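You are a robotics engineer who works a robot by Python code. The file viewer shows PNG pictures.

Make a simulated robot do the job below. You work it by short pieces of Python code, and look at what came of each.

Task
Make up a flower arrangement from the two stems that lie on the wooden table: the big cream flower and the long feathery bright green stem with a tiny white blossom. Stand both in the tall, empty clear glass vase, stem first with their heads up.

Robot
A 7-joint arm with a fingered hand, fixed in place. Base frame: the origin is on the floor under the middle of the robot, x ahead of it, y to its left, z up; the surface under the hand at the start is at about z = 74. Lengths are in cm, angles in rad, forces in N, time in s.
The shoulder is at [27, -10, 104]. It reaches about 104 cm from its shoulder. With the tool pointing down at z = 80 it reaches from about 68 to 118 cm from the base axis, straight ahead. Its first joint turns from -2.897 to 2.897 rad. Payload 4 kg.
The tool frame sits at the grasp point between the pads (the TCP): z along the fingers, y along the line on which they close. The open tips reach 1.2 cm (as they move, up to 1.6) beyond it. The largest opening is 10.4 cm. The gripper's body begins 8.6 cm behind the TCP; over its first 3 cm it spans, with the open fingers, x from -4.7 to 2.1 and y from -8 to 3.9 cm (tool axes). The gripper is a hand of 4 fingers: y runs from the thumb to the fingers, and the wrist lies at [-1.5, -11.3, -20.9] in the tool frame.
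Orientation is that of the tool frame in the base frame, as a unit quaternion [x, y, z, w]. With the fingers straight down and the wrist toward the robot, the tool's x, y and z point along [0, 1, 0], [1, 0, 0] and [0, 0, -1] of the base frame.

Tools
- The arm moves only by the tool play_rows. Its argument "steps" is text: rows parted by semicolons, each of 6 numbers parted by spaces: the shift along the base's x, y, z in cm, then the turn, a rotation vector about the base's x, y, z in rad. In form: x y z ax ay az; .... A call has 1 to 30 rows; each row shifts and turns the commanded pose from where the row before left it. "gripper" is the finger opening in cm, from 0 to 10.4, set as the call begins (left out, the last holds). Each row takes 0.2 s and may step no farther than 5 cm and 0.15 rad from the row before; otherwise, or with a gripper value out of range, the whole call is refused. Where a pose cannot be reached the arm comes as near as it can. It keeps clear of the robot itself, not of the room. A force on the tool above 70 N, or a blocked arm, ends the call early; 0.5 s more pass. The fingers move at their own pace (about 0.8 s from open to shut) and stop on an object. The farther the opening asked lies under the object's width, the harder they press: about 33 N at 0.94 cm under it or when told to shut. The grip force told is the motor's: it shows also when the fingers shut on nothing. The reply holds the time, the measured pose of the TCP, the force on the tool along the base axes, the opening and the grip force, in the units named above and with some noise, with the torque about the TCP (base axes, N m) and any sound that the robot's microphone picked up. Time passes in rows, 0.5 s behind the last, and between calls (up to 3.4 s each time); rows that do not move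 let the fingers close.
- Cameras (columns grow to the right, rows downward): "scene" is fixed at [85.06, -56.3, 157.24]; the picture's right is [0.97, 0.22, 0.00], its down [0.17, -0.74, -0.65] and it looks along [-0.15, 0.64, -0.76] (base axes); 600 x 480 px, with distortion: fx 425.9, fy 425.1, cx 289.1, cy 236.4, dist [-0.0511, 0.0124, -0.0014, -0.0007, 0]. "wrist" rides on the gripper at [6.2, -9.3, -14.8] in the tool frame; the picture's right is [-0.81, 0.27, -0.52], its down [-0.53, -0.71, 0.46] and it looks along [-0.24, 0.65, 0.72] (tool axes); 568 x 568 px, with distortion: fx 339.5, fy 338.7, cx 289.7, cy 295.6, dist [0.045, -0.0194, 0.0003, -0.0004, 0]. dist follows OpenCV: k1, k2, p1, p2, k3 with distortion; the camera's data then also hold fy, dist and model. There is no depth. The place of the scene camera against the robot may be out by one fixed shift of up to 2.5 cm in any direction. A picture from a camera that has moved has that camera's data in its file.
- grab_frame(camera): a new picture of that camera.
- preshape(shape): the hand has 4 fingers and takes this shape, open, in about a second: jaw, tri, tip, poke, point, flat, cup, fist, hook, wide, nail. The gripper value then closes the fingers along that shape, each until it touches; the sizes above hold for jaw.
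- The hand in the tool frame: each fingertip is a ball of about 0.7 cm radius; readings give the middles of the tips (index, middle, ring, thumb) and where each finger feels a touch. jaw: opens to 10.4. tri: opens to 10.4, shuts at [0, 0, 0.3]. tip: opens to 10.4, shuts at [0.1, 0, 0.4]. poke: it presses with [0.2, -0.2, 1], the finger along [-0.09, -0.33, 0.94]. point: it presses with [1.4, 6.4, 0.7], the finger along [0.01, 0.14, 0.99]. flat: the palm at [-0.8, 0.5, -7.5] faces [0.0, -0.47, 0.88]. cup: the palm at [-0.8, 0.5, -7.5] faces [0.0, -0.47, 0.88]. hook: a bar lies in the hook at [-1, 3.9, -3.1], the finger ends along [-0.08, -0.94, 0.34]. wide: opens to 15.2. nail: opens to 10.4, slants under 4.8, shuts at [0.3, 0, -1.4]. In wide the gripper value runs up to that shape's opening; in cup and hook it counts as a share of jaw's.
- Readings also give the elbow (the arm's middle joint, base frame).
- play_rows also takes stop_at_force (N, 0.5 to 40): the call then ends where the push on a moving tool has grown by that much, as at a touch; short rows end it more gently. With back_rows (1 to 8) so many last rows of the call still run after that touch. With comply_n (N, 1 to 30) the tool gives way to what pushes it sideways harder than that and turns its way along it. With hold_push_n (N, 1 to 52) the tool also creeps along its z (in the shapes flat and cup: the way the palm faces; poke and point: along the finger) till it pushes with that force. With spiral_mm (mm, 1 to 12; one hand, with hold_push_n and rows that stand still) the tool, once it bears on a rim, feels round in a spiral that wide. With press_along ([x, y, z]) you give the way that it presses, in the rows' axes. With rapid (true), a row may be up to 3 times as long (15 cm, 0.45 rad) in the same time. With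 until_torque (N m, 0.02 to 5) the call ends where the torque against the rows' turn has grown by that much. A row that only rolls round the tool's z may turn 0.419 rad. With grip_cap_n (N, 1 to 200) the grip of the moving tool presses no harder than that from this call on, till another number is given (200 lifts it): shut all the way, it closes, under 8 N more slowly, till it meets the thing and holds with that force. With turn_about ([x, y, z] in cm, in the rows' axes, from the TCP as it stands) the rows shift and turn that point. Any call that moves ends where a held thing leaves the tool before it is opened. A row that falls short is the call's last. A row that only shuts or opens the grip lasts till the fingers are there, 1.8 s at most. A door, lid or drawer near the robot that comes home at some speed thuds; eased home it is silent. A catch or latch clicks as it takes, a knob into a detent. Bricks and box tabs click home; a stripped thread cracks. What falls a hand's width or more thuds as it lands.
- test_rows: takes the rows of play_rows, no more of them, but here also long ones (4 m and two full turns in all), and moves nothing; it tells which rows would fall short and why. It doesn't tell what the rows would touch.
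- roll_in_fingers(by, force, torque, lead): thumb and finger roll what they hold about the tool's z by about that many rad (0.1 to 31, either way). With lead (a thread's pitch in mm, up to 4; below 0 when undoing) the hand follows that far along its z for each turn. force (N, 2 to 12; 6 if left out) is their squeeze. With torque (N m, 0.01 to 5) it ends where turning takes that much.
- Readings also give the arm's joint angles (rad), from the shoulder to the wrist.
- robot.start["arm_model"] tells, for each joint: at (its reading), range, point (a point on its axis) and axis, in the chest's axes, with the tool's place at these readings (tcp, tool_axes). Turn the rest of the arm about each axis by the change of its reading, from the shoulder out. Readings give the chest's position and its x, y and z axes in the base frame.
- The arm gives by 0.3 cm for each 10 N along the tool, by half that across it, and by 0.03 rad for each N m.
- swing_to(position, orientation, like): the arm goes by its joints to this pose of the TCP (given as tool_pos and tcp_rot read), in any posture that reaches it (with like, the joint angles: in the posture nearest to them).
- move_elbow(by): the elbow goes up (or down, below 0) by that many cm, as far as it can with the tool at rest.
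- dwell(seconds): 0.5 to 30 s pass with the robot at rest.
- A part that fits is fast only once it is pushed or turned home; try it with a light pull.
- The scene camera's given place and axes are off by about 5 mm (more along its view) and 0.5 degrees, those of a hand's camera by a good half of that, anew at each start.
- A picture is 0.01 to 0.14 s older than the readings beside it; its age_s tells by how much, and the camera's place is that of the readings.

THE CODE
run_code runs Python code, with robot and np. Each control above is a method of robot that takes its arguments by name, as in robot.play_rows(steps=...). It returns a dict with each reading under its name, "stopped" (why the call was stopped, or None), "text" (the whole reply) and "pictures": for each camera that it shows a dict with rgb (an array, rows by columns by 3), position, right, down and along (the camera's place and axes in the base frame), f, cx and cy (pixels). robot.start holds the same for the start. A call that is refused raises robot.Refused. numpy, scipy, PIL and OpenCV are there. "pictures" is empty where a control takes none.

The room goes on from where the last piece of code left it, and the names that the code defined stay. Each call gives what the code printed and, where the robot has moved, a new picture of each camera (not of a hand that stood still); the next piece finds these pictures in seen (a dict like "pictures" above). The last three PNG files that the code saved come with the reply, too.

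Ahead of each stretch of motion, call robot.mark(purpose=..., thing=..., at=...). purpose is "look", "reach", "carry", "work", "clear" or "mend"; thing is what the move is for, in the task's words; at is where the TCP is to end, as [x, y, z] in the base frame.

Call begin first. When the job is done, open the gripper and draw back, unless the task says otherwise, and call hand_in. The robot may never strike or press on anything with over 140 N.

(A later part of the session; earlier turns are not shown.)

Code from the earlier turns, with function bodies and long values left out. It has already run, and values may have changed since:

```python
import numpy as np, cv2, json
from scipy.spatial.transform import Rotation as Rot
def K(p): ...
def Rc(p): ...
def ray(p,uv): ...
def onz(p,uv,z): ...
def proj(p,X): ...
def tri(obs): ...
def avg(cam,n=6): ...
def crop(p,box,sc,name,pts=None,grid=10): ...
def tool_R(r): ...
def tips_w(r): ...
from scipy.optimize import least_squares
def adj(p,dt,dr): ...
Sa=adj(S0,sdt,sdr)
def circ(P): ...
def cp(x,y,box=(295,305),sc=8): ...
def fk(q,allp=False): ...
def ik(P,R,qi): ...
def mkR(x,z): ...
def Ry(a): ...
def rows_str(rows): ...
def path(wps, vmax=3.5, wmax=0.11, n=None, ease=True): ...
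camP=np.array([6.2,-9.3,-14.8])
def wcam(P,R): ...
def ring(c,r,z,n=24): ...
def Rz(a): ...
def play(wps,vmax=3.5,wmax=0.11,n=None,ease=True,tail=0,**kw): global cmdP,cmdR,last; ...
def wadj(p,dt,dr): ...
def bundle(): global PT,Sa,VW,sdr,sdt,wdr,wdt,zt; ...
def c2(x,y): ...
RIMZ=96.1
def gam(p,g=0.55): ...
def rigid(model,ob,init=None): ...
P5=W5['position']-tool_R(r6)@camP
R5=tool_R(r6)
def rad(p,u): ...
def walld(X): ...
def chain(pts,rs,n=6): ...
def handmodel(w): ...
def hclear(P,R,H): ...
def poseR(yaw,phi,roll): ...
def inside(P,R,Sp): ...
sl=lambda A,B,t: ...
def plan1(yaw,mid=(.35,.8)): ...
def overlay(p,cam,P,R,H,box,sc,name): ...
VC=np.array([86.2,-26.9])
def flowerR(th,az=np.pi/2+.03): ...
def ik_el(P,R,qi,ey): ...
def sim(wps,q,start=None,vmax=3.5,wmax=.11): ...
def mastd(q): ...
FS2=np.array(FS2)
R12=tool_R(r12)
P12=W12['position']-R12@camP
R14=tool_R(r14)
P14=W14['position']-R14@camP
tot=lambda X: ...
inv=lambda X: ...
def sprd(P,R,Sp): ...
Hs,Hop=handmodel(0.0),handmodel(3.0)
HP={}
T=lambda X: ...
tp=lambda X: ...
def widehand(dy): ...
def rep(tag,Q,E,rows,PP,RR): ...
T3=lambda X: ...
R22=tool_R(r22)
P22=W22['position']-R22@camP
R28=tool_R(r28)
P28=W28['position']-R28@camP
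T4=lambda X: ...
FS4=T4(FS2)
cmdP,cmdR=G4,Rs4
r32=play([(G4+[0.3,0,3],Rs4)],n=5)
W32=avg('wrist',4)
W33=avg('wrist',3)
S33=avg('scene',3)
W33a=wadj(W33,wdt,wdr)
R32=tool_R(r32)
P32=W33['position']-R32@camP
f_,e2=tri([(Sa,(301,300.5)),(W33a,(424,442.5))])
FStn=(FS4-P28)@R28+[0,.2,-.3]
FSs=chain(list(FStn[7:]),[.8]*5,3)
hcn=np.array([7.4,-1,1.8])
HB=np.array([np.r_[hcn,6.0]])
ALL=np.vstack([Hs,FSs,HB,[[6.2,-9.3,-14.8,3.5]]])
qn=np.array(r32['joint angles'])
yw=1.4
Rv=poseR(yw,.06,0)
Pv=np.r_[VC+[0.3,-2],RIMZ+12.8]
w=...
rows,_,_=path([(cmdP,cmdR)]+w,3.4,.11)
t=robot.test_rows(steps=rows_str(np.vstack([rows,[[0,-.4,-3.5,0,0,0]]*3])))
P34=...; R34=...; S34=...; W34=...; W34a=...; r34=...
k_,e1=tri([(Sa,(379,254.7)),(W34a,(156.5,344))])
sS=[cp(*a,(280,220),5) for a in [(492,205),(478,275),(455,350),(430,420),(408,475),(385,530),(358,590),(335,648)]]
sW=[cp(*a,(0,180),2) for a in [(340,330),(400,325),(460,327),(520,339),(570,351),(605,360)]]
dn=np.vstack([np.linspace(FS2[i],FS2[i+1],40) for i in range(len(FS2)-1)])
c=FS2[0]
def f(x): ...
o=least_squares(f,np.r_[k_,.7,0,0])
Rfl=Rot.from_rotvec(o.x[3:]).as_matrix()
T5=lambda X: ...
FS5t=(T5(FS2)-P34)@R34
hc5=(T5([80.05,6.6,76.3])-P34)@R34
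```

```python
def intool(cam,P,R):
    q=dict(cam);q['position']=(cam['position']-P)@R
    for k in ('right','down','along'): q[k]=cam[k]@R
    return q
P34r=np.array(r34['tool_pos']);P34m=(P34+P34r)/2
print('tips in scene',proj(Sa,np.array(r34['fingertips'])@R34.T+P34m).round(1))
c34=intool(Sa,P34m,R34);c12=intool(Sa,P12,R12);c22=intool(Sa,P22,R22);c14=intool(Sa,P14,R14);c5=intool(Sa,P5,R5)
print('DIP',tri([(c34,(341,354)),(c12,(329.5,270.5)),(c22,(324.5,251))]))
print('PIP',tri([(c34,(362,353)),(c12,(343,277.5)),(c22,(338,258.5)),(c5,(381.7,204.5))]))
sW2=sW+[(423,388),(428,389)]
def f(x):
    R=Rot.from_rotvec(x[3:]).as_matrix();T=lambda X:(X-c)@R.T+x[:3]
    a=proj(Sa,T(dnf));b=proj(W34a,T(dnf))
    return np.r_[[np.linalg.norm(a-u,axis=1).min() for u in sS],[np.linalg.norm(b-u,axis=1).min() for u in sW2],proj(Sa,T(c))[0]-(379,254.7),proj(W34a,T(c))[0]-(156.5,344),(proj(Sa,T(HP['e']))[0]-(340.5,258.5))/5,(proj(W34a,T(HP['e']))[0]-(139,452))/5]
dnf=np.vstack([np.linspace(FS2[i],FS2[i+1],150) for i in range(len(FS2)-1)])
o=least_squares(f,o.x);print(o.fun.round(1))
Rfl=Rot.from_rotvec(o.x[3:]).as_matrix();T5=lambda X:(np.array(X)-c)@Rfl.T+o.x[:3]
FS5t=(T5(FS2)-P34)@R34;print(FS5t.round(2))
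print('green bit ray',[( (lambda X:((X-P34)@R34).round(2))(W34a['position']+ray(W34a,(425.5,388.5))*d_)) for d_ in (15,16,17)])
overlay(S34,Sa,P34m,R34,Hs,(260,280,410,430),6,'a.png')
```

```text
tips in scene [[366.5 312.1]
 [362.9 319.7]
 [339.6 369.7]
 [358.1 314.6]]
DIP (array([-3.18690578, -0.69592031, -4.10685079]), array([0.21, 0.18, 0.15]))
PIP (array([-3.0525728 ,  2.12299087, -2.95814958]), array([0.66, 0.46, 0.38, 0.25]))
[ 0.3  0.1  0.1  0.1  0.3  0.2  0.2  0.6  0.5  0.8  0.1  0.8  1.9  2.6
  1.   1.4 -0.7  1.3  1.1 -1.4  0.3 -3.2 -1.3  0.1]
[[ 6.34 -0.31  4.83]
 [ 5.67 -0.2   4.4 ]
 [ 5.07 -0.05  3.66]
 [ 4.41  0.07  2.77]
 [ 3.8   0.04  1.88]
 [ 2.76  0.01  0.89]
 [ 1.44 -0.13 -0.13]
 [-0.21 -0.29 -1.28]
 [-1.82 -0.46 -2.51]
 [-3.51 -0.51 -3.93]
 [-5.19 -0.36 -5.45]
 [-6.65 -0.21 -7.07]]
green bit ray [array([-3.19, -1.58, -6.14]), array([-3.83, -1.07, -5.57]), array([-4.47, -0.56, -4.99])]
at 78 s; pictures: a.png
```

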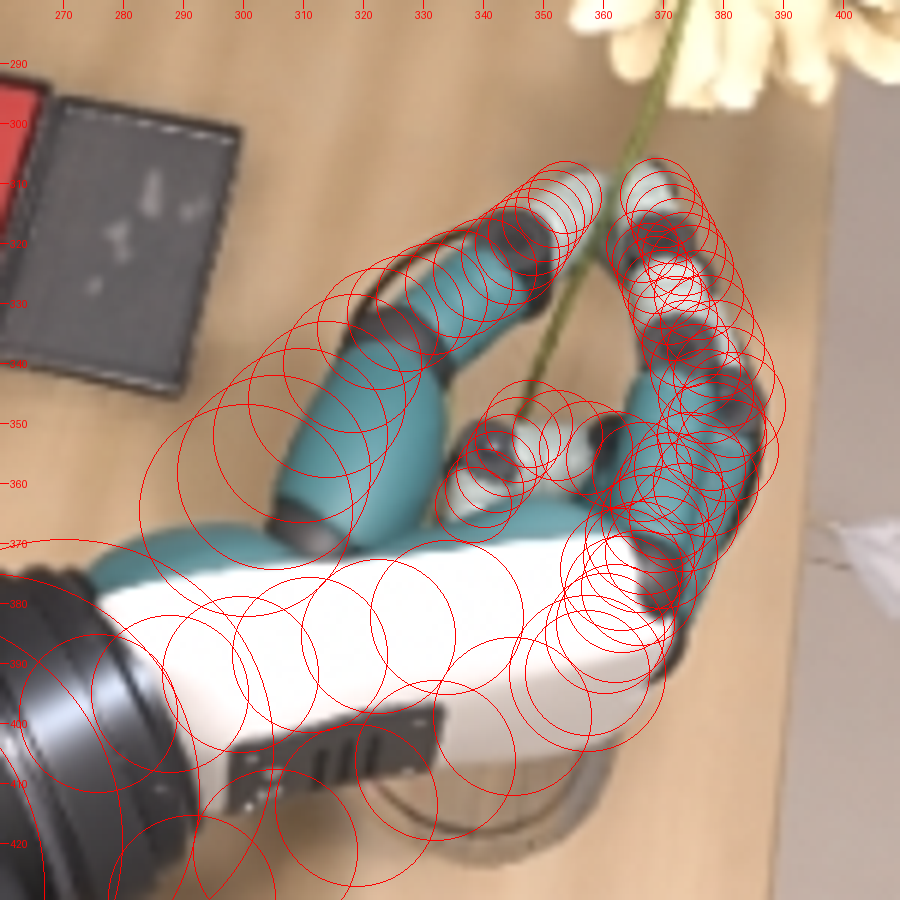

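```python
import inspect
print(cmdP,cmdR)
print(r34['text'])
W35=avg('wrist',4); S35=avg('scene',4)
from PIL import Image
Image.fromarray(np.clip(W35['rgb'],0,255).astype(np.uint8)).resize((1136,1136),Image.LANCZOS).save('w35.png')
Image.fromarray(np.clip(S35['rgb'],0,255).astype(np.uint8)).resize((1200,960),Image.LANCZOS).save('s35.png')
```

```text
[ 86.5 -28.9 108.9] [[ 1.01919109e-02  9.85449730e-01  1.69661294e-01]
 [ 5.90915140e-02 -1.69967143e-01  9.83676453e-01]
 [ 9.98200540e-01  1.73472348e-18 -5.99640065e-02]]
time: 77.7
tool_pos: [86.28, -28.82, 108.94]
tcp_rot: [0.557, 0.469, 0.526, -0.44]
contact_force: [0.0, 0.4, 0.1]
torque: [-0.02, -0.01, -0.01]
gripper_width: 0.08
grasp_force: 7.0
shape: tri
fingertips: [[0.87, 0.46, 0.28], [-0.86, 0.28, 0.22], [-2.45, -0.36, -6.58], [-0.03, -0.44, 0.13]]
joint angles: [1.442, 1.114, 1.218, 1.724, -2.3, -0.702, 2.55]
elbow: [35.59, -47.99, 121.61]
joints allow a turn about the tool's z of: [0.524, -2.443]
chest position: [27.28, -0.18, 103.95]
chest axes: [[1.0, -0.0001, -0.0016], [0.0001, 1.0, 0.0021], [0.0016, -0.0021, 1.0]]
at 78 s; pictures: w35.png, s35.png
```

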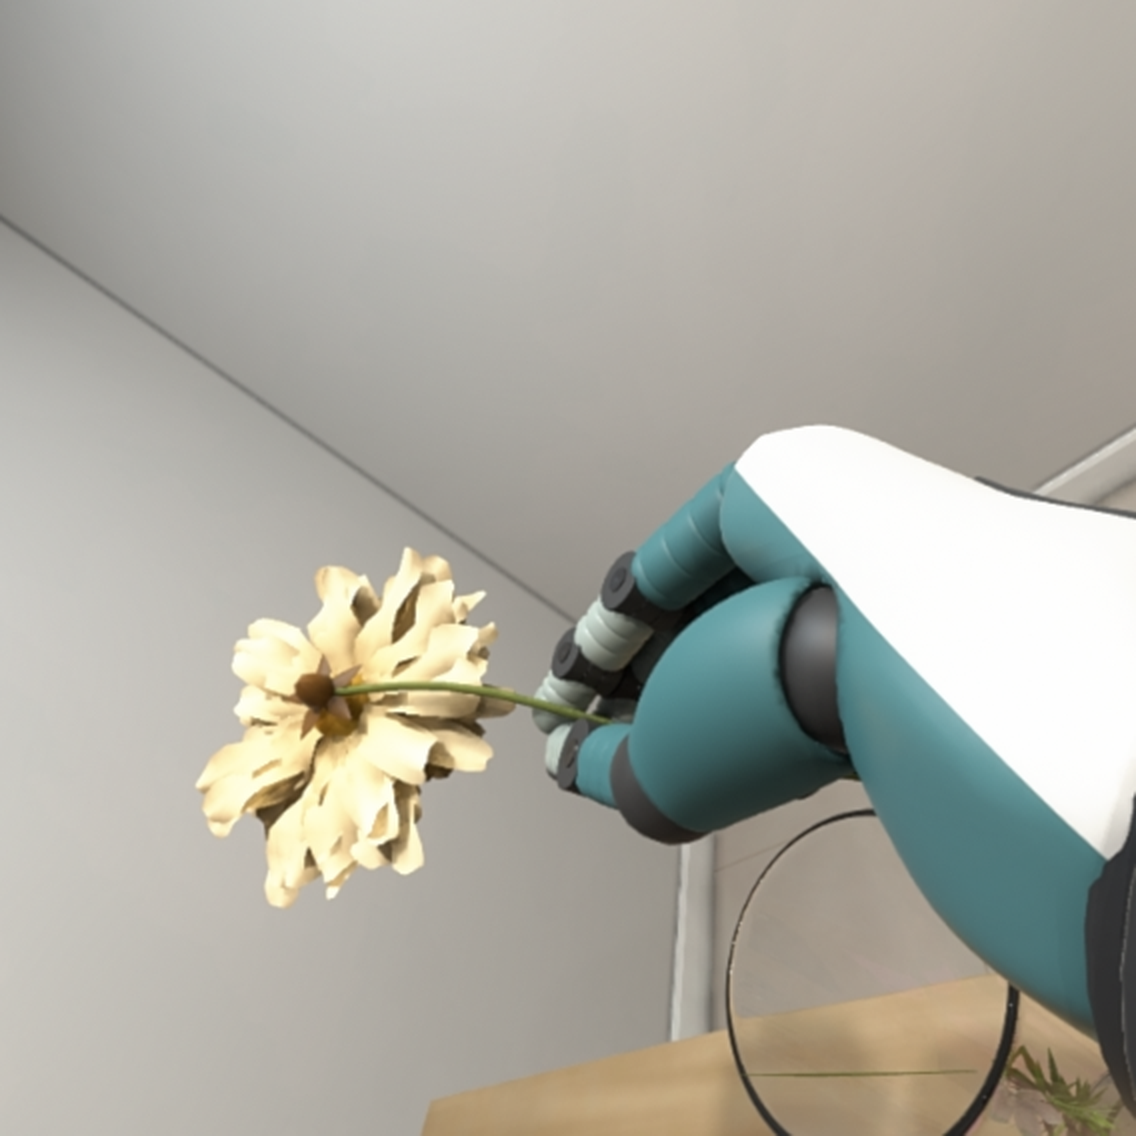

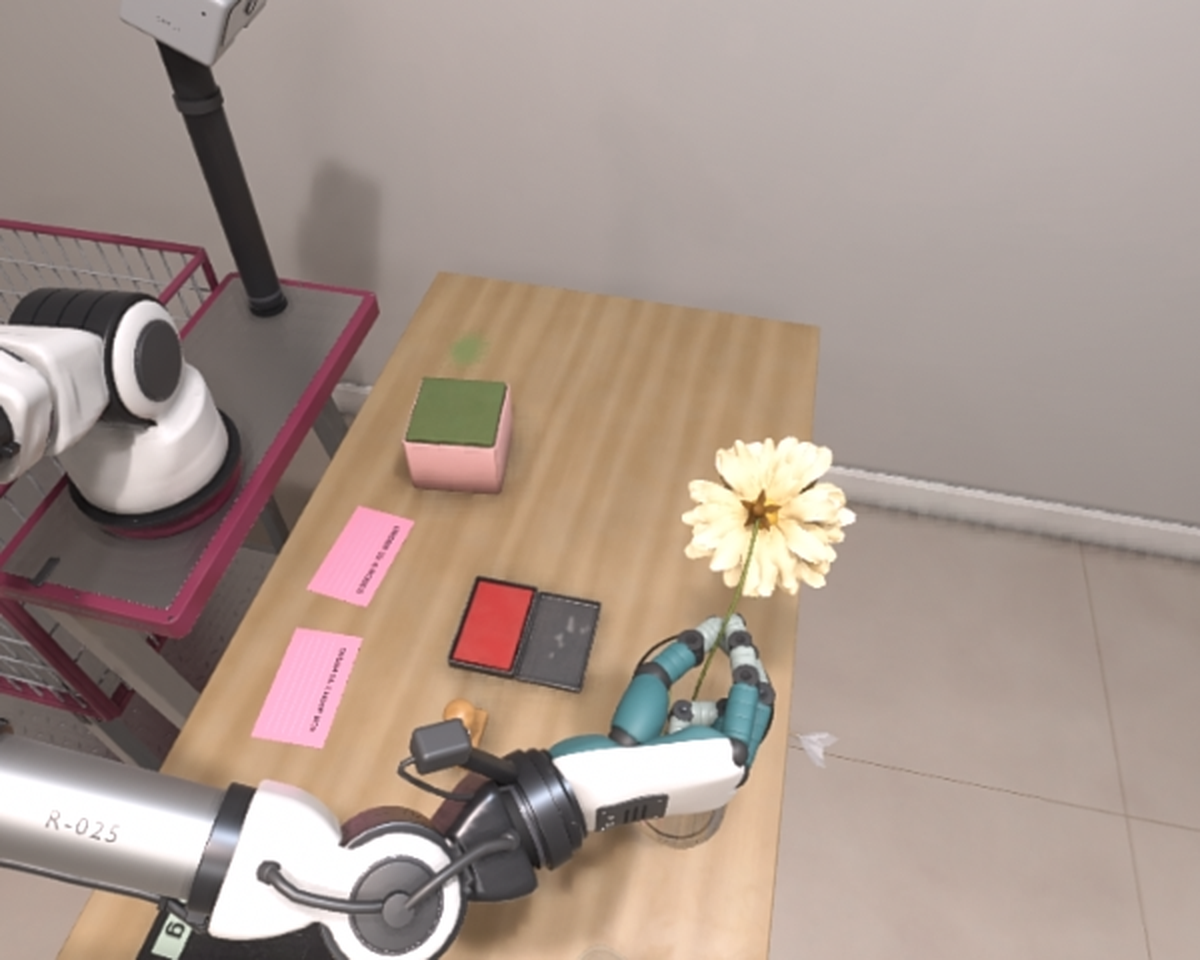

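```python
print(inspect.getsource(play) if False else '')
Wc=wadj(W35,wdt,wdr)
rr=ring(VC,5.3,RIMZ,48)
uv=np.array([proj(Wc,x) for x in rr]).reshape(-1,2)
import cv2
im=cv2.resize(np.clip(W35['rgb'],0,255).astype(np.uint8),None,fx=4,fy=4,interpolation=cv2.INTER_CUBIC)
for u,v in uv:
    cv2.circle(im,(int((u+0.5)*4),int((v+0.5)*4)),3,(255,0,0),-1)
Image.fromarray(im[1500:2272,1300:2272]).save('a.png')
q=np.array(r34['joint angles']) if 'joint angles' in r34 else None
print([k for k in r34.keys()])
zf=cmdR[:,2].copy(); zf[2]=0; zf/=np.linalg.norm(zf); yf=cmdR[:,1]
def PP_(s,h,y=0.35): return np.array([VC[0],VC[1],RIMZ])+s*zf+y*yf+np.array([0,0,h])
for s,h,phi in [(3.9,9.5,0.08),(3.9,4.6,0.1),(3.9,4.2,0.14),(-1.8,4.4,0.14),(-1.8,3.5,0.4),(-1.8,2.5,0.6),(-1.8,2,0.8)]:
    P=PP_(s,h);R=poseR(1.4,phi,0)
    foot=P+R@np.array([-6.65,-0.2,-7.1])-np.array([VC[0],VC[1],RIMZ])
    print(s,h,phi,P.round(2),'hclear',np.round(hclear(P,R,Hs),2),'foot',foot.round(2))
```

```text
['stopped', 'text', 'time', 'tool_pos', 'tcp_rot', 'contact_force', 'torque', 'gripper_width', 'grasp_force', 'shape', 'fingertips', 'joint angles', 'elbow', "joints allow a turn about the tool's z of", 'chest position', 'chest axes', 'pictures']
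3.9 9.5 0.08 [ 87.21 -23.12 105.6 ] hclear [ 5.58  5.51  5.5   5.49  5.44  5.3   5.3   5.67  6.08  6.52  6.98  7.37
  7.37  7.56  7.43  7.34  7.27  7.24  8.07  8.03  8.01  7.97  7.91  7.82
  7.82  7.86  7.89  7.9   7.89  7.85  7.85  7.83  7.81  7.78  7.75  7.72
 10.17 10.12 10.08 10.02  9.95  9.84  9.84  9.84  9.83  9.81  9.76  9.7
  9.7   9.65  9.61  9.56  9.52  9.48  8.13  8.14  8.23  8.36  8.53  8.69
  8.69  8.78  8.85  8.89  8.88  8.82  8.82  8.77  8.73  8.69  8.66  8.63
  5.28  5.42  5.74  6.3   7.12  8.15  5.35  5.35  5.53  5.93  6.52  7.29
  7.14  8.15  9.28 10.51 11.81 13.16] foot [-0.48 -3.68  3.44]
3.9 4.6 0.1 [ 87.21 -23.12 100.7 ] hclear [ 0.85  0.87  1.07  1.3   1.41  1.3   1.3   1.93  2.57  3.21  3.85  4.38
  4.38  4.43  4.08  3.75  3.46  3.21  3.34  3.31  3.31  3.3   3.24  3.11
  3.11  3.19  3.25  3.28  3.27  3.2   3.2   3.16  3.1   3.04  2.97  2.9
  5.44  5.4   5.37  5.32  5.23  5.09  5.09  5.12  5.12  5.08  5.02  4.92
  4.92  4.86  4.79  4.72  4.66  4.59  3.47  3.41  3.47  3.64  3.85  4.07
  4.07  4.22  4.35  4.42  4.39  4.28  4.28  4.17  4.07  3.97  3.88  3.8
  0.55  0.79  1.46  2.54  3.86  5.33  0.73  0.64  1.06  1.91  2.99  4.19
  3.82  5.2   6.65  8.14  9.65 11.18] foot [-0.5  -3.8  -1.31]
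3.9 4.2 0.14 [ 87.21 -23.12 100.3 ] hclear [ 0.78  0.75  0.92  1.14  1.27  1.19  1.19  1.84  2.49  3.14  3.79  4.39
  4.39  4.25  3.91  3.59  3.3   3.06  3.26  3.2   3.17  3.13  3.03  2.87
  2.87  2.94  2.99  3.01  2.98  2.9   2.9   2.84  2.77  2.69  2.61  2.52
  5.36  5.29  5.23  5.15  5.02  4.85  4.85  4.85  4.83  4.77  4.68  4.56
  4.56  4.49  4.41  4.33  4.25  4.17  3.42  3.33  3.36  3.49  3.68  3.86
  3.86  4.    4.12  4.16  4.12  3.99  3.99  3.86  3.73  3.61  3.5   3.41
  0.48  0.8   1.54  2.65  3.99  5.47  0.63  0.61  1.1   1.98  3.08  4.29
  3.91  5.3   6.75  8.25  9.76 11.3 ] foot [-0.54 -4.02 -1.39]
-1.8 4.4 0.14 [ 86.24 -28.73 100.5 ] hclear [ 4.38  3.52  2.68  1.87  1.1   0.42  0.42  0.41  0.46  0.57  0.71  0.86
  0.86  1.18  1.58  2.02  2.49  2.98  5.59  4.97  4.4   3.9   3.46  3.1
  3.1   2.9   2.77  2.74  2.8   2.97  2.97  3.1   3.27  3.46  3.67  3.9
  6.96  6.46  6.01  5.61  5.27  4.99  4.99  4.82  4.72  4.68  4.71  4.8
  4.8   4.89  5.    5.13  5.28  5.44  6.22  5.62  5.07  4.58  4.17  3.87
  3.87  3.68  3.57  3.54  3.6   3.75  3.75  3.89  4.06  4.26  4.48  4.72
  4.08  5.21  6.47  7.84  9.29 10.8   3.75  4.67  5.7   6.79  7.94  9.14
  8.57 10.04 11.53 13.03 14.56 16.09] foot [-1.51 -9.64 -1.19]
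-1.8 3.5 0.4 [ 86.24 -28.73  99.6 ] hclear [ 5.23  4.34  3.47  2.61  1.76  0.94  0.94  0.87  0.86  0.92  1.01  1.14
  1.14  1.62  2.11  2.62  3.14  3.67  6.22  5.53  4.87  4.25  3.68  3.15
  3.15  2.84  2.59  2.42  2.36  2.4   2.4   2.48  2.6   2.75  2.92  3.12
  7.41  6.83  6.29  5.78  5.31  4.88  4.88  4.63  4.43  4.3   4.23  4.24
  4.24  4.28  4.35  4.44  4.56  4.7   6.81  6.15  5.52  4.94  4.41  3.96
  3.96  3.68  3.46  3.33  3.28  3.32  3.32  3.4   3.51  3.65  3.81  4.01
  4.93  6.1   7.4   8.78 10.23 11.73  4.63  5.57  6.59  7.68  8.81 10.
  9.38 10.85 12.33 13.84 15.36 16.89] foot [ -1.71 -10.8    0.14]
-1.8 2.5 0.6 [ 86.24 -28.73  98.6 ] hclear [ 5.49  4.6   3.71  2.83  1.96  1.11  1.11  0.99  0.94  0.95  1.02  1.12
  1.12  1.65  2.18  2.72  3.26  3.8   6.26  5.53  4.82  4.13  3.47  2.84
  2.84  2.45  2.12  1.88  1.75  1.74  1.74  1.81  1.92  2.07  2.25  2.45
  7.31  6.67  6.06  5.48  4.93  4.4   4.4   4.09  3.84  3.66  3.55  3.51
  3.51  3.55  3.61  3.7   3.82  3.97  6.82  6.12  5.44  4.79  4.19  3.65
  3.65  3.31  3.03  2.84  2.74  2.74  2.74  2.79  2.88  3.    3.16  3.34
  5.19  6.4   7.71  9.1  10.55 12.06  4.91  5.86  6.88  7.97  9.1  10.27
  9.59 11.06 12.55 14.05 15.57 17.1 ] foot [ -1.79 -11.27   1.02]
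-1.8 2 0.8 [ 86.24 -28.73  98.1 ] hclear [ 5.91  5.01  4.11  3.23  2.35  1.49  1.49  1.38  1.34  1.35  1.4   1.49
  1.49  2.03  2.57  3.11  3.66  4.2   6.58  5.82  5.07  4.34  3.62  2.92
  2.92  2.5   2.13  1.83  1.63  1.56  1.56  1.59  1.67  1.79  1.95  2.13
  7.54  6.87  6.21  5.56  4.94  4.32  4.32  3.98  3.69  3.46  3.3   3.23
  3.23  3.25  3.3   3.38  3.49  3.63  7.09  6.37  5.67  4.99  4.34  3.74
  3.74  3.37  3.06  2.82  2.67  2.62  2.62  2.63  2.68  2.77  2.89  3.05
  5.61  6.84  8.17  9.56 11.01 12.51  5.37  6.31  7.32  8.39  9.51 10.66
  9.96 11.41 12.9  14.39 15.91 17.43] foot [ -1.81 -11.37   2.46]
at 78 s; pictures: a.png
```

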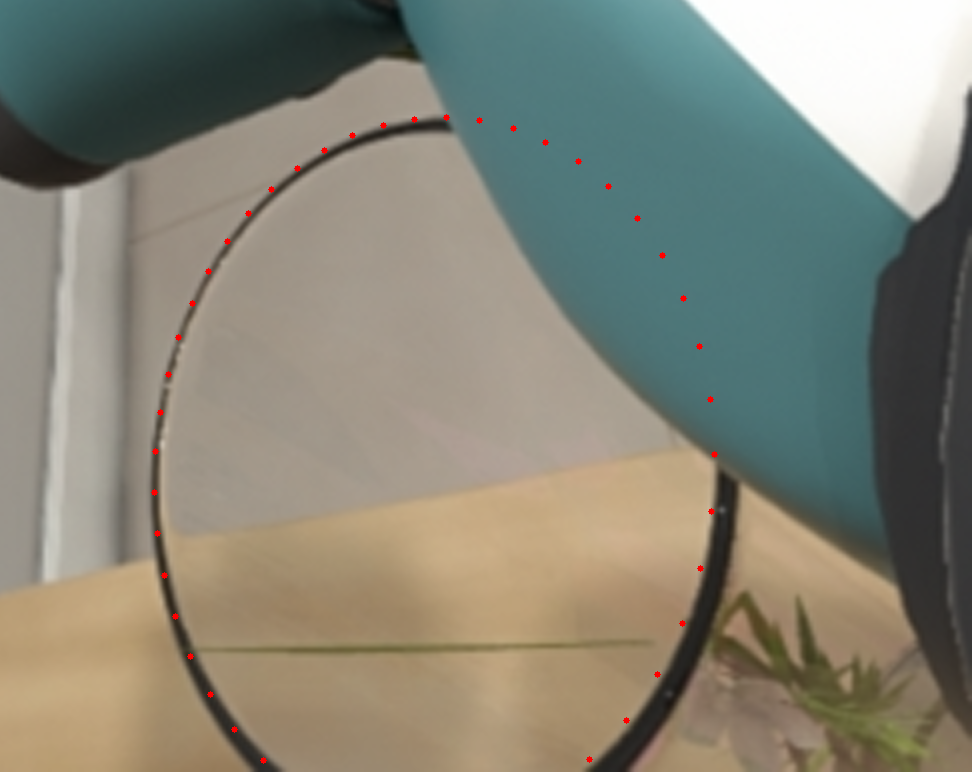

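```python
q=np.array(r34['joint angles'])
R1=poseR(1.4,0.08,0)
wps=[(PP_(3.2,10.8),poseR(1.4,0.07,0)),(PP_(4.4,8.6),R1),(PP_(4.5,6.4),R1)]
Q,E,rows,PP,RR=sim(wps,q,vmax=1.0,wmax=0.05)
print(len(rows),np.round(Q[-1],3),np.round(E[-1],1))
for P,R in zip(PP,RR):
    foot=P+R@np.array([-6.65,-0.2,-7.1])-np.array([VC[0],VC[1],RIMZ])
    print(P.round(2),round(hclear(P,R,Hs).min(),2),foot.round(2))
robot.mark(purpose='carry',thing='big cream flower',at=[round(float(v),1) for v in PP_(-1.8,2.2)])
r36=play(wps,vmax=1.0,wmax=0.05)
W36=avg('wrist',4); S36=avg('scene',4)
Image.fromarray(np.clip(W36['rgb'],0,255).astype(np.uint8)).resize((1136,1136),Image.LANCZOS).save('w36.png')
Image.fromarray(np.clip(S36['rgb'],0,255).astype(np.uint8)[160:480,220:500]).resize((980,1120),Image.LANCZOS).save('s36.png')
```

```text
Traceback (most recent call last):
  File "code75", line 6, in <module>
    print(len(rows),np.round(Q[-1],3),np.round(E[-1],1))
                                               ~^^^^
IndexError: invalid index to scalar variable.
at 78 s; pictures: none, as the robot has not moved
```

```python
print(len(rows),np.round(Q[-1],3),E)
for P,R in zip(PP,RR):
    foot=P+R@np.array([-6.65,-0.2,-7.1])-np.array([VC[0],VC[1],RIMZ])
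    print(P.round(2),round(hclear(P,R,Hs).min(),2),foot.round(2))
print(np.round(Q,2))
```

```text
13 [ 1.384  1.252  1.235  1.828 -2.27  -0.517  2.372] 8.516155091996699e-06
Traceback (most recent call last):
  File "code76", line 4, in <module>
    foot=P+R@np.array([-6.65,-0.2,-7.1])-np.array([VC[0],VC[1],RIMZ])
           ~^~~~~~~~~~~~~~~~~~~~~~~~~~~~
ValueError: matmul: Input operand 0 does not have enough dimensions (has 0, gufunc core with signature (n?,k),(k,m?)->(n?,m?) requires 1)
at 78 s; pictures: none, as the robot has not moved
```

```python
print(type(PP),type(RR),type(RR[0]),np.shape(PP))
def asM(R): return R.as_matrix() if hasattr(R,'as_matrix') else np.array(R)
for P,R in zip(PP,RR):
    R=asM(R)
    foot=P+R@np.array([-6.65,-0.2,-7.1])-np.array([VC[0],VC[1],RIMZ])
    print(P.round(2),round(hclear(P,R,Hs).min(),2),foot.round(2))
print(np.round(Q,2))
```

```text
<class 'numpy.ndarray'> <class 'scipy.spatial.transform._rotation.Rotation'> <class 'scipy.spatial.transform._rotation.Rotation'> (14, 3)
[ 86.5 -28.9 108.9] 8.24 [-1.17 -9.34  6.59]
[ 86.54 -28.51 108.89] 8.19 [-1.13 -8.96  6.58]
[ 86.62 -27.71 108.8 ] 8.08 [-1.05 -8.17  6.5 ]
[ 86.73 -26.73 108.57] 7.89 [-0.95 -7.19  6.28]
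[ 86.83 -25.85 108.24] 7.63 [-0.85 -6.31  5.95]
[ 86.92 -25.06 107.82] 7.31 [-0.75 -5.53  5.55]
[ 87.01 -24.36 107.36] 6.92 [-0.67 -4.85  5.1 ]
[ 87.09 -23.77 106.87] 6.47 [-0.59 -4.28  4.63]
[ 87.19 -23.21 106.18] 5.82 [-0.5  -3.74  3.98]
[ 87.27 -22.77 105.31] 4.99 [-0.42 -3.32  3.13]
[ 87.3  -22.6  104.43] 4.14 [-0.39 -3.17  2.27]
[ 87.31 -22.55 103.53] 3.26 [-0.38 -3.11  1.38]
[ 87.31 -22.53 102.83] 2.57 [-0.38 -3.09  0.67]
[ 87.31 -22.52 102.5 ] 2.24 [-0.38 -3.09  0.34]
[[ 1.43  1.12  1.21  1.71 -2.31 -0.71  2.56]
 [ 1.43  1.12  1.21  1.72 -2.3  -0.7   2.55]
 [ 1.43  1.12  1.22  1.73 -2.29 -0.68  2.54]
 [ 1.42  1.13  1.23  1.75 -2.28 -0.65  2.52]
 [ 1.42  1.14  1.24  1.77 -2.28 -0.63  2.51]
 [ 1.41  1.15  1.24  1.78 -2.27 -0.61  2.49]
 [ 1.41  1.16  1.25  1.8  -2.26 -0.59  2.47]
 [ 1.4   1.17  1.25  1.81 -2.26 -0.57  2.46]
 [ 1.4   1.18  1.25  1.82 -2.26 -0.55  2.44]
 [ 1.39  1.2   1.25  1.82 -2.26 -0.53  2.42]
 [ 1.39  1.21  1.25  1.83 -2.26 -0.53  2.4 ]
 [ 1.39  1.23  1.24  1.83 -2.27 -0.52  2.39]
 [ 1.39  1.25  1.24  1.83 -2.27 -0.52  2.38]
 [ 1.38  1.25  1.24  1.83 -2.27 -0.52  2.37]]
at 78 s; pictures: none, as the robot has not moved
```

```python
robot.mark(purpose='carry',thing='big cream flower',at=[round(float(v),1) for v in PP_(-1.8,2.2)])
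r36=play(wps,vmax=1.0,wmax=0.05)
W36=avg('wrist',4); S36=avg('scene',4)
Image.fromarray(np.clip(W36['rgb'],0,255).astype(np.uint8)).resize((1136,1136),Image.LANCZOS).save('w36.png')
Image.fromarray(np.clip(S36['rgb'],0,255).astype(np.uint8)[160:480,220:500]).resize((980,1120),Image.LANCZOS).save('s36.png')
```

```text
time: 80.6
tool_pos: [87.28, -22.37, 102.53]
tcp_rot: [0.562, 0.471, 0.52, -0.437]
contact_force: [-0.5, -0.1, 0.2]
torque: [-0.01, -0.01, 0.01]
gripper_width: 0.08
grasp_force: 7.0
shape: tri
fingertips: [[0.87, 0.46, 0.28], [-0.86, 0.28, 0.22], [-2.45, -0.36, -6.58], [-0.03, -0.44, 0.13]]
joint angles: [1.389, 1.236, 1.232, 1.843, -2.234, -0.518, 2.346]
elbow: [37.93, -49.0, 116.48]
joints allow a turn about the tool's z of: [0.524, -2.618]
chest position: [27.29, -0.17, 103.95]
chest axes: [[1.0, 0.0, -0.0017], [0.0, 1.0, 0.0021], [0.0017, -0.0021, 1.0]]
err [-0.03  0.15  0.03] [ 0.004  0.001 -0.004]
at 81 s; pictures: scene, wrist, w36.png, s36.png
```

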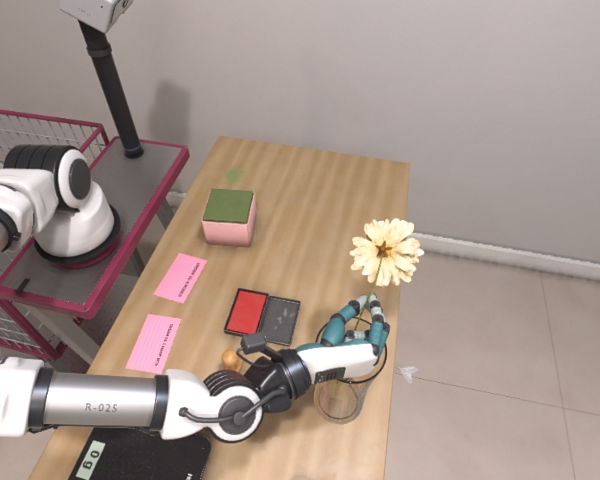

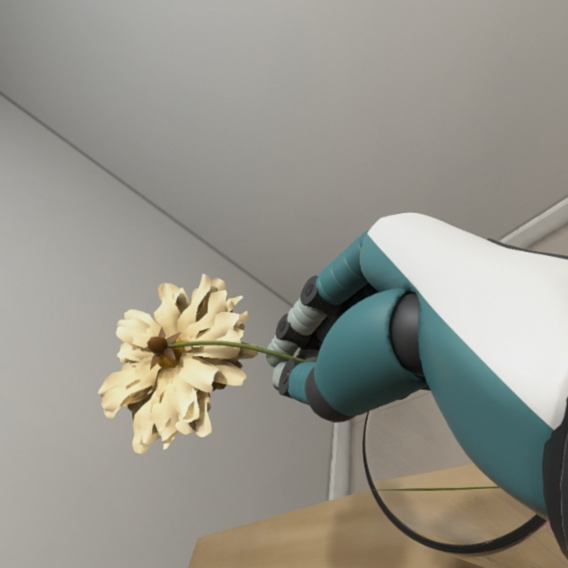

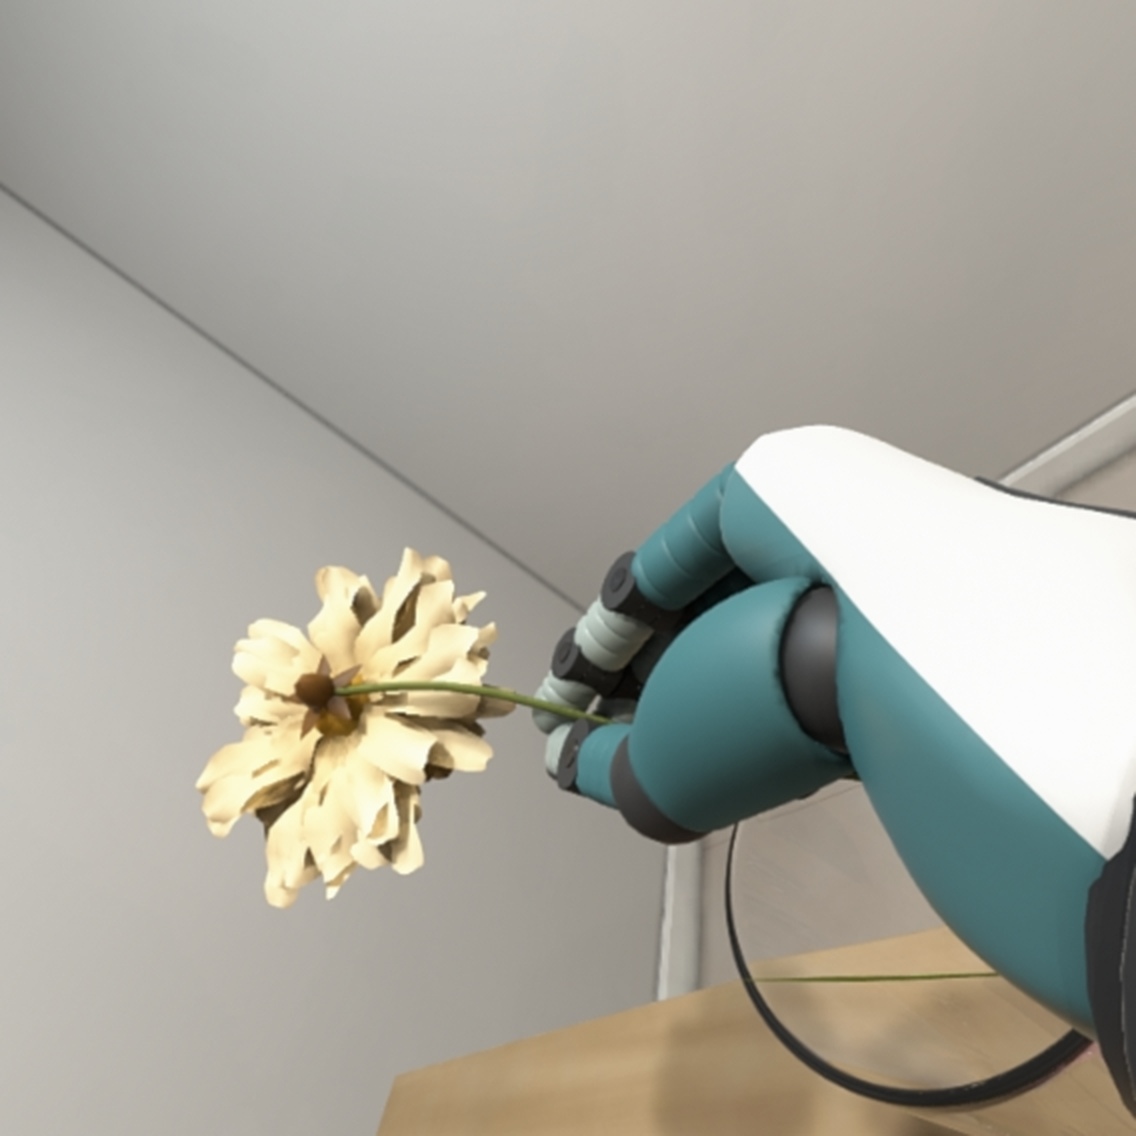

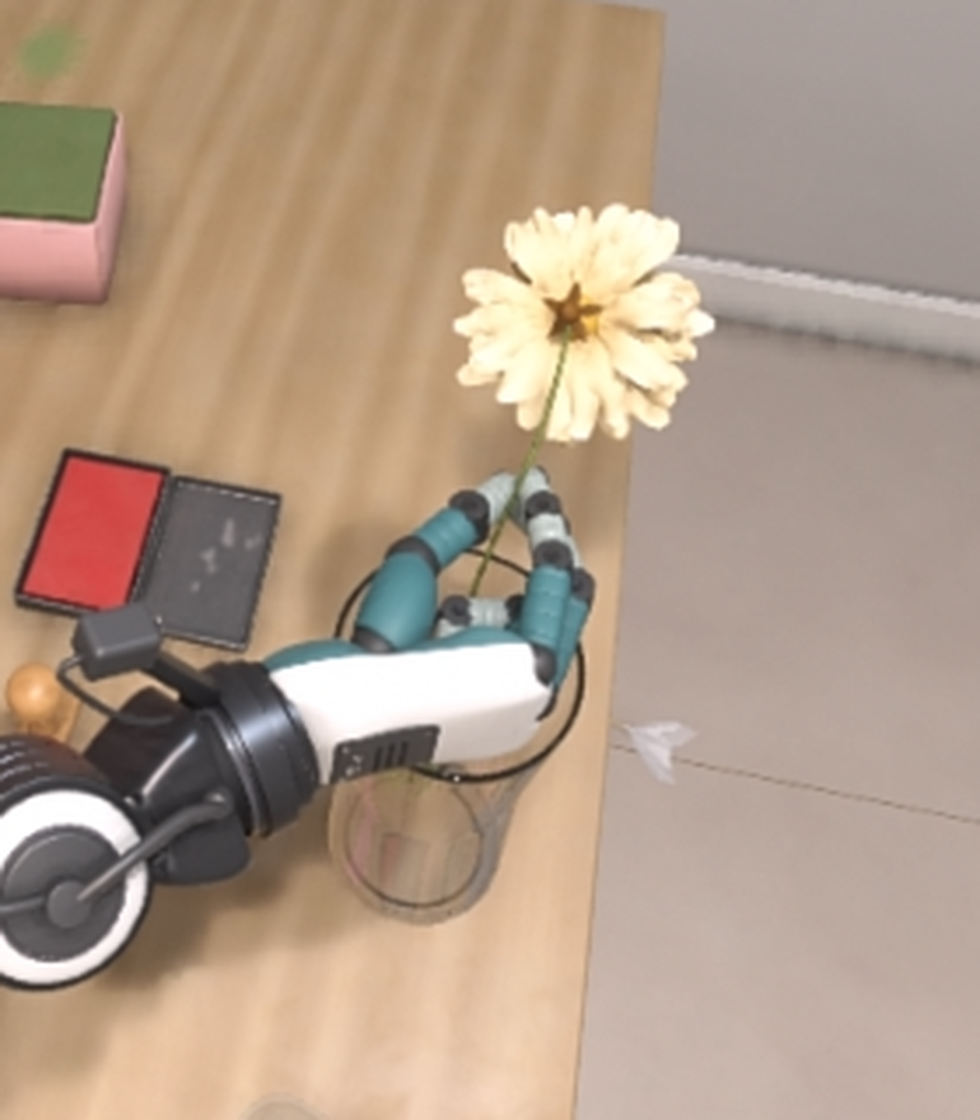

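```python
Wc=wadj(W36,wdt,wdr)
g=W36['rgb'].astype(float).mean(2)
from scipy.ndimage import map_coordinates
rr=ring(VC,5.22,RIMZ,72)
uv=np.array([proj(Wc,x) for x in rr]).reshape(-1,2)
im=cv2.resize(np.clip(W36['rgb'],0,255).astype(np.uint8),None,fx=4,fy=4,interpolation=cv2.INTER_CUBIC)
for u,v in uv:
    cv2.circle(im,(int((u+0.5)*4),int((v+0.5)*4)),3,(255,0,0),-1)
Image.fromarray(im[1500:2272,1300:2272]).save('a.png')
P36=Wc['position']-asM(cmdR)@camP
print(P36, W36['position']-asM(cmdR)@camP, Wc['position'])
```

```text
[ 87.38331114 -22.56487119 102.73357446] [ 87.27793704 -22.5409463  102.54709195] [ 75.7953741  -35.03392489 110.09648251]
at 81 s; pictures: a.png
```

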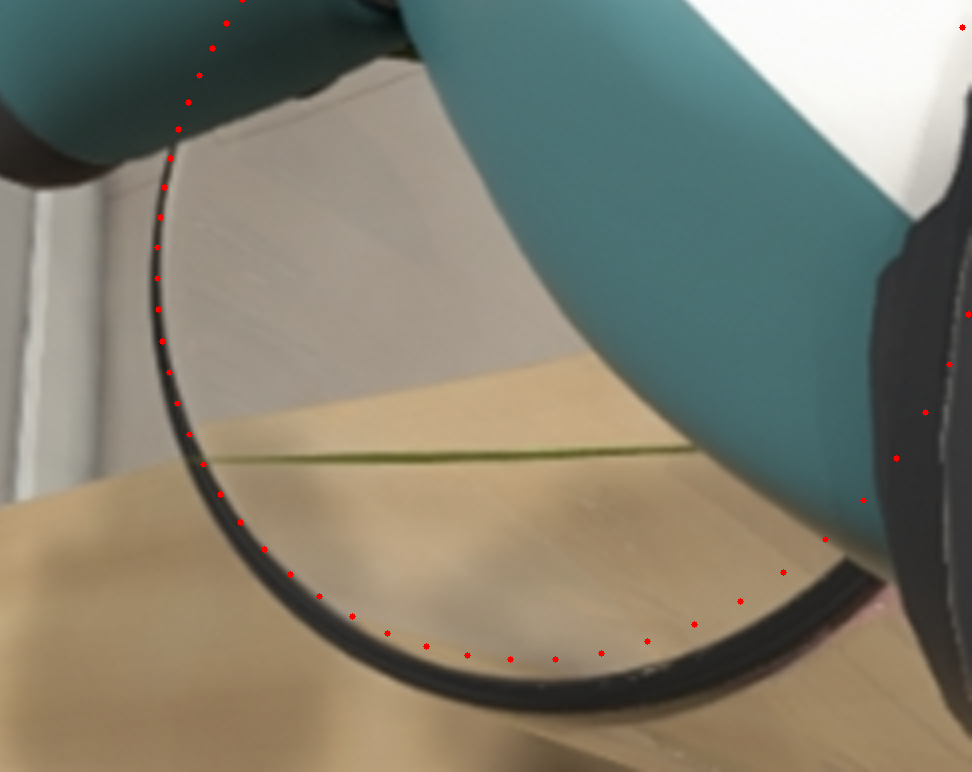

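```python
from scipy.optimize import least_squares
def rimpts(W,Wc,c=VC,r=5.3,z=RIMZ,n=120,half=14):
    g=W['rgb'].astype(float)
    rr=ring(c,r,z,n); uv=np.array([proj(Wc,x) for x in rr]).reshape(-1,2)
    out=[]
    for i in range(n):
        t=uv[(i+1)%n]-uv[i-1]; t/=np.linalg.norm(t); nn=np.array([t[1],-t[0]])
        s=np.arange(-half,half+.01,0.25); pts=uv[i]+s[:,None]*nn
        if pts.min()<1 or pts.max()>566: continue
        R_=map_coordinates(g[...,0],[pts[:,1],pts[:,0]],order=1)
        B_=map_coordinates(g[...,2],[pts[:,1],pts[:,0]],order=1)
        if min(R_[0],R_[-1])<105 or R_[0]<B_[0] or R_[-1]<B_[-1]: continue
        if R_.min()>75: continue
        th=(R_.min()+min(R_[0],R_[-1]))/2
        k=R_.argmin(); a=k;b=k
        while a>0 and R_[a]<th:a-=1
        while b<len(s)-1 and R_[b]<th:b+=1
        out.append((*pts[(a+b)//2],(b-a)*0.25))
    return np.array(out)
sets=[]
for W in (W35,W36):
    Wc=wadj(W,wdt,wdr); o=rimpts(W,Wc); sets.append((W,Wc,o)); print(len(o))
def resid(p,sets,raw=False):
    res=[]
    for W,Wc,o in sets:
        C=W if raw else Wc
        for u,v,w in o:
            d=np.ravel(ray(C,(u,v))[1]) if isinstance(ray(C,(u,v)),tuple) else np.ravel(ray(C,(u,v)))
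            X=C['position']+d*(p[2]-C['position'][2])/d[2]
            res.append(np.hypot(X[0]-p[0],X[1]-p[1])-p[3])
    return np.array(res)
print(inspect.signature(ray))
for raw in (False,True):
    s_=least_squares(resid,[VC[0],VC[1],RIMZ,5.25],args=(sets,raw),loss='soft_l1',f_scale=0.05)
    print(raw,s_.x.round(2),np.std(s_.fun).round(3))
    for k in (0,1):
        s_=least_squares(lambda p:resid([*p,5.25],[sets[k]],raw),[VC[0],VC[1],RIMZ],loss='soft_l1',f_scale=0.05)
        print('  ',k,s_.x.round(2),np.std(s_.fun).round(3))
```

```text
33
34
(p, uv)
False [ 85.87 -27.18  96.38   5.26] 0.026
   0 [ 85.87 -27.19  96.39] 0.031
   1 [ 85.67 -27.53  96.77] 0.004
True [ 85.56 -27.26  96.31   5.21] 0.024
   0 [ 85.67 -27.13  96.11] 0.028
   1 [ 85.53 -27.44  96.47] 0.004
at 81 s; pictures: none, as the robot has not moved
```

```python
VC0=np.array(VC).copy(); RIMZ0=RIMZ
VC=np.array([85.9,-27.2]); RIMZ=96.3
rel=cmdP-np.array([VC[0],VC[1],RIMZ]); print('s,y,h',rel@zf,rel@yf,rel[2])
s0=rel@zf; y0=rel@yf
wps=[(PP_(s0-0.1,5.2,y0),R1),(PP_(s0-0.9,4.68,y0-0.05),R1),(PP_(2.4,4.68,0.4),R1),(PP_(0.8,4.85,0.3),poseR(1.4,0.09,0))]
q=np.array(r36['joint angles'])
Q,E,rows,PP,RR=sim(wps,q,vmax=0.4,wmax=0.05)
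ok=True
for P,R in zip(PP,RR):
    R=asM(R)
    foot=P+R@np.array([-6.65,-0.2,-7.1])-np.array([VC[0],VC[1],RIMZ])
    c=hclear(P,R,Hs).min()
    print(P.round(2),round(c,2),foot.round(2))
```

```text
s,y,h 4.846625061866608 0.5946447761264639 6.200000000000003
[ 87.31 -22.52 102.5 ] 2.26 [-0.08 -2.79  0.14]
[ 87.31 -22.53 102.34] 2.1 [-0.08 -2.79 -0.02]
[ 87.31 -22.54 102.01] 1.78 [-0.08 -2.81 -0.35]
[ 87.3  -22.59 101.65] 1.41 [-0.09 -2.86 -0.72]
[ 87.28 -22.7  101.35] 1.11 [-0.12 -2.97 -1.01]
[ 87.2  -23.04 101.09] 0.8 [-0.19 -3.3  -1.27]
[ 87.1  -23.42 100.98] 0.66 [-0.29 -3.68 -1.38]
[ 87.01 -23.78 100.98] 0.67 [-0.38 -4.04 -1.38]
[ 86.9  -24.16 100.98] 0.67 [-0.49 -4.42 -1.39]
[ 86.8  -24.54 100.98] 0.66 [-0.59 -4.8  -1.39]
[ 86.7  -24.92 100.98] 0.72 [-0.69 -5.19 -1.38]
[ 86.6  -25.3  100.99] 0.73 [-0.79 -5.57 -1.35]
[ 86.51 -25.67 101.03] 0.71 [-0.88 -5.96 -1.3 ]
[ 86.42 -26.05 101.08] 0.73 [-0.97 -6.36 -1.22]
[ 86.36 -26.33 101.13] 0.75 [-1.04 -6.65 -1.16]
[ 86.33 -26.46 101.15] 0.75 [-1.07 -6.79 -1.13]
at 81 s; pictures: none, as the robot has not moved
```

```python
r37=play(wps,vmax=0.4,wmax=0.05,stop_at_force=3)
W37=avg('wrist',4); S37=avg('scene',4)
Image.fromarray(np.clip(W37['rgb'],0,255).astype(np.uint8)).resize((1136,1136),Image.LANCZOS).save('w37.png')
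Image.fromarray(np.clip(S37['rgb'],0,255).astype(np.uint8)[160:480,220:500]).resize((980,1120),Image.LANCZOS).save('s37.png')
```

```text
time: 84.1
tool_pos: [86.33, -26.44, 101.06]
tcp_rot: [0.566, 0.475, 0.516, -0.433]
contact_force: [-0.5, -0.1, 0.5]
torque: [-0.02, 0.01, 0.02]
gripper_width: 0.01
grasp_force: 4.3
shape: tri
fingertips: [[0.88, 0.52, 0.4], [-0.8, 0.43, 0.28], [-2.49, -0.54, -6.22], [0.04, -0.48, 0.18]]
joint angles: [1.414, 1.225, 1.173, 1.787, -2.292, -0.614, 2.382]
elbow: [37.27, -49.09, 116.91]
joints allow a turn about the tool's z of: [0.524, -2.443]
chest position: [27.28, -0.17, 103.95]
chest axes: [[1.0, 0.0, -0.0017], [0.0, 1.0, 0.0022], [0.0017, -0.0022, 1.0]]
err [-0.    0.02 -0.09] [-0.002  0.    -0.004]
at 84 s; pictures: scene, wrist, w37.png, s37.png
```

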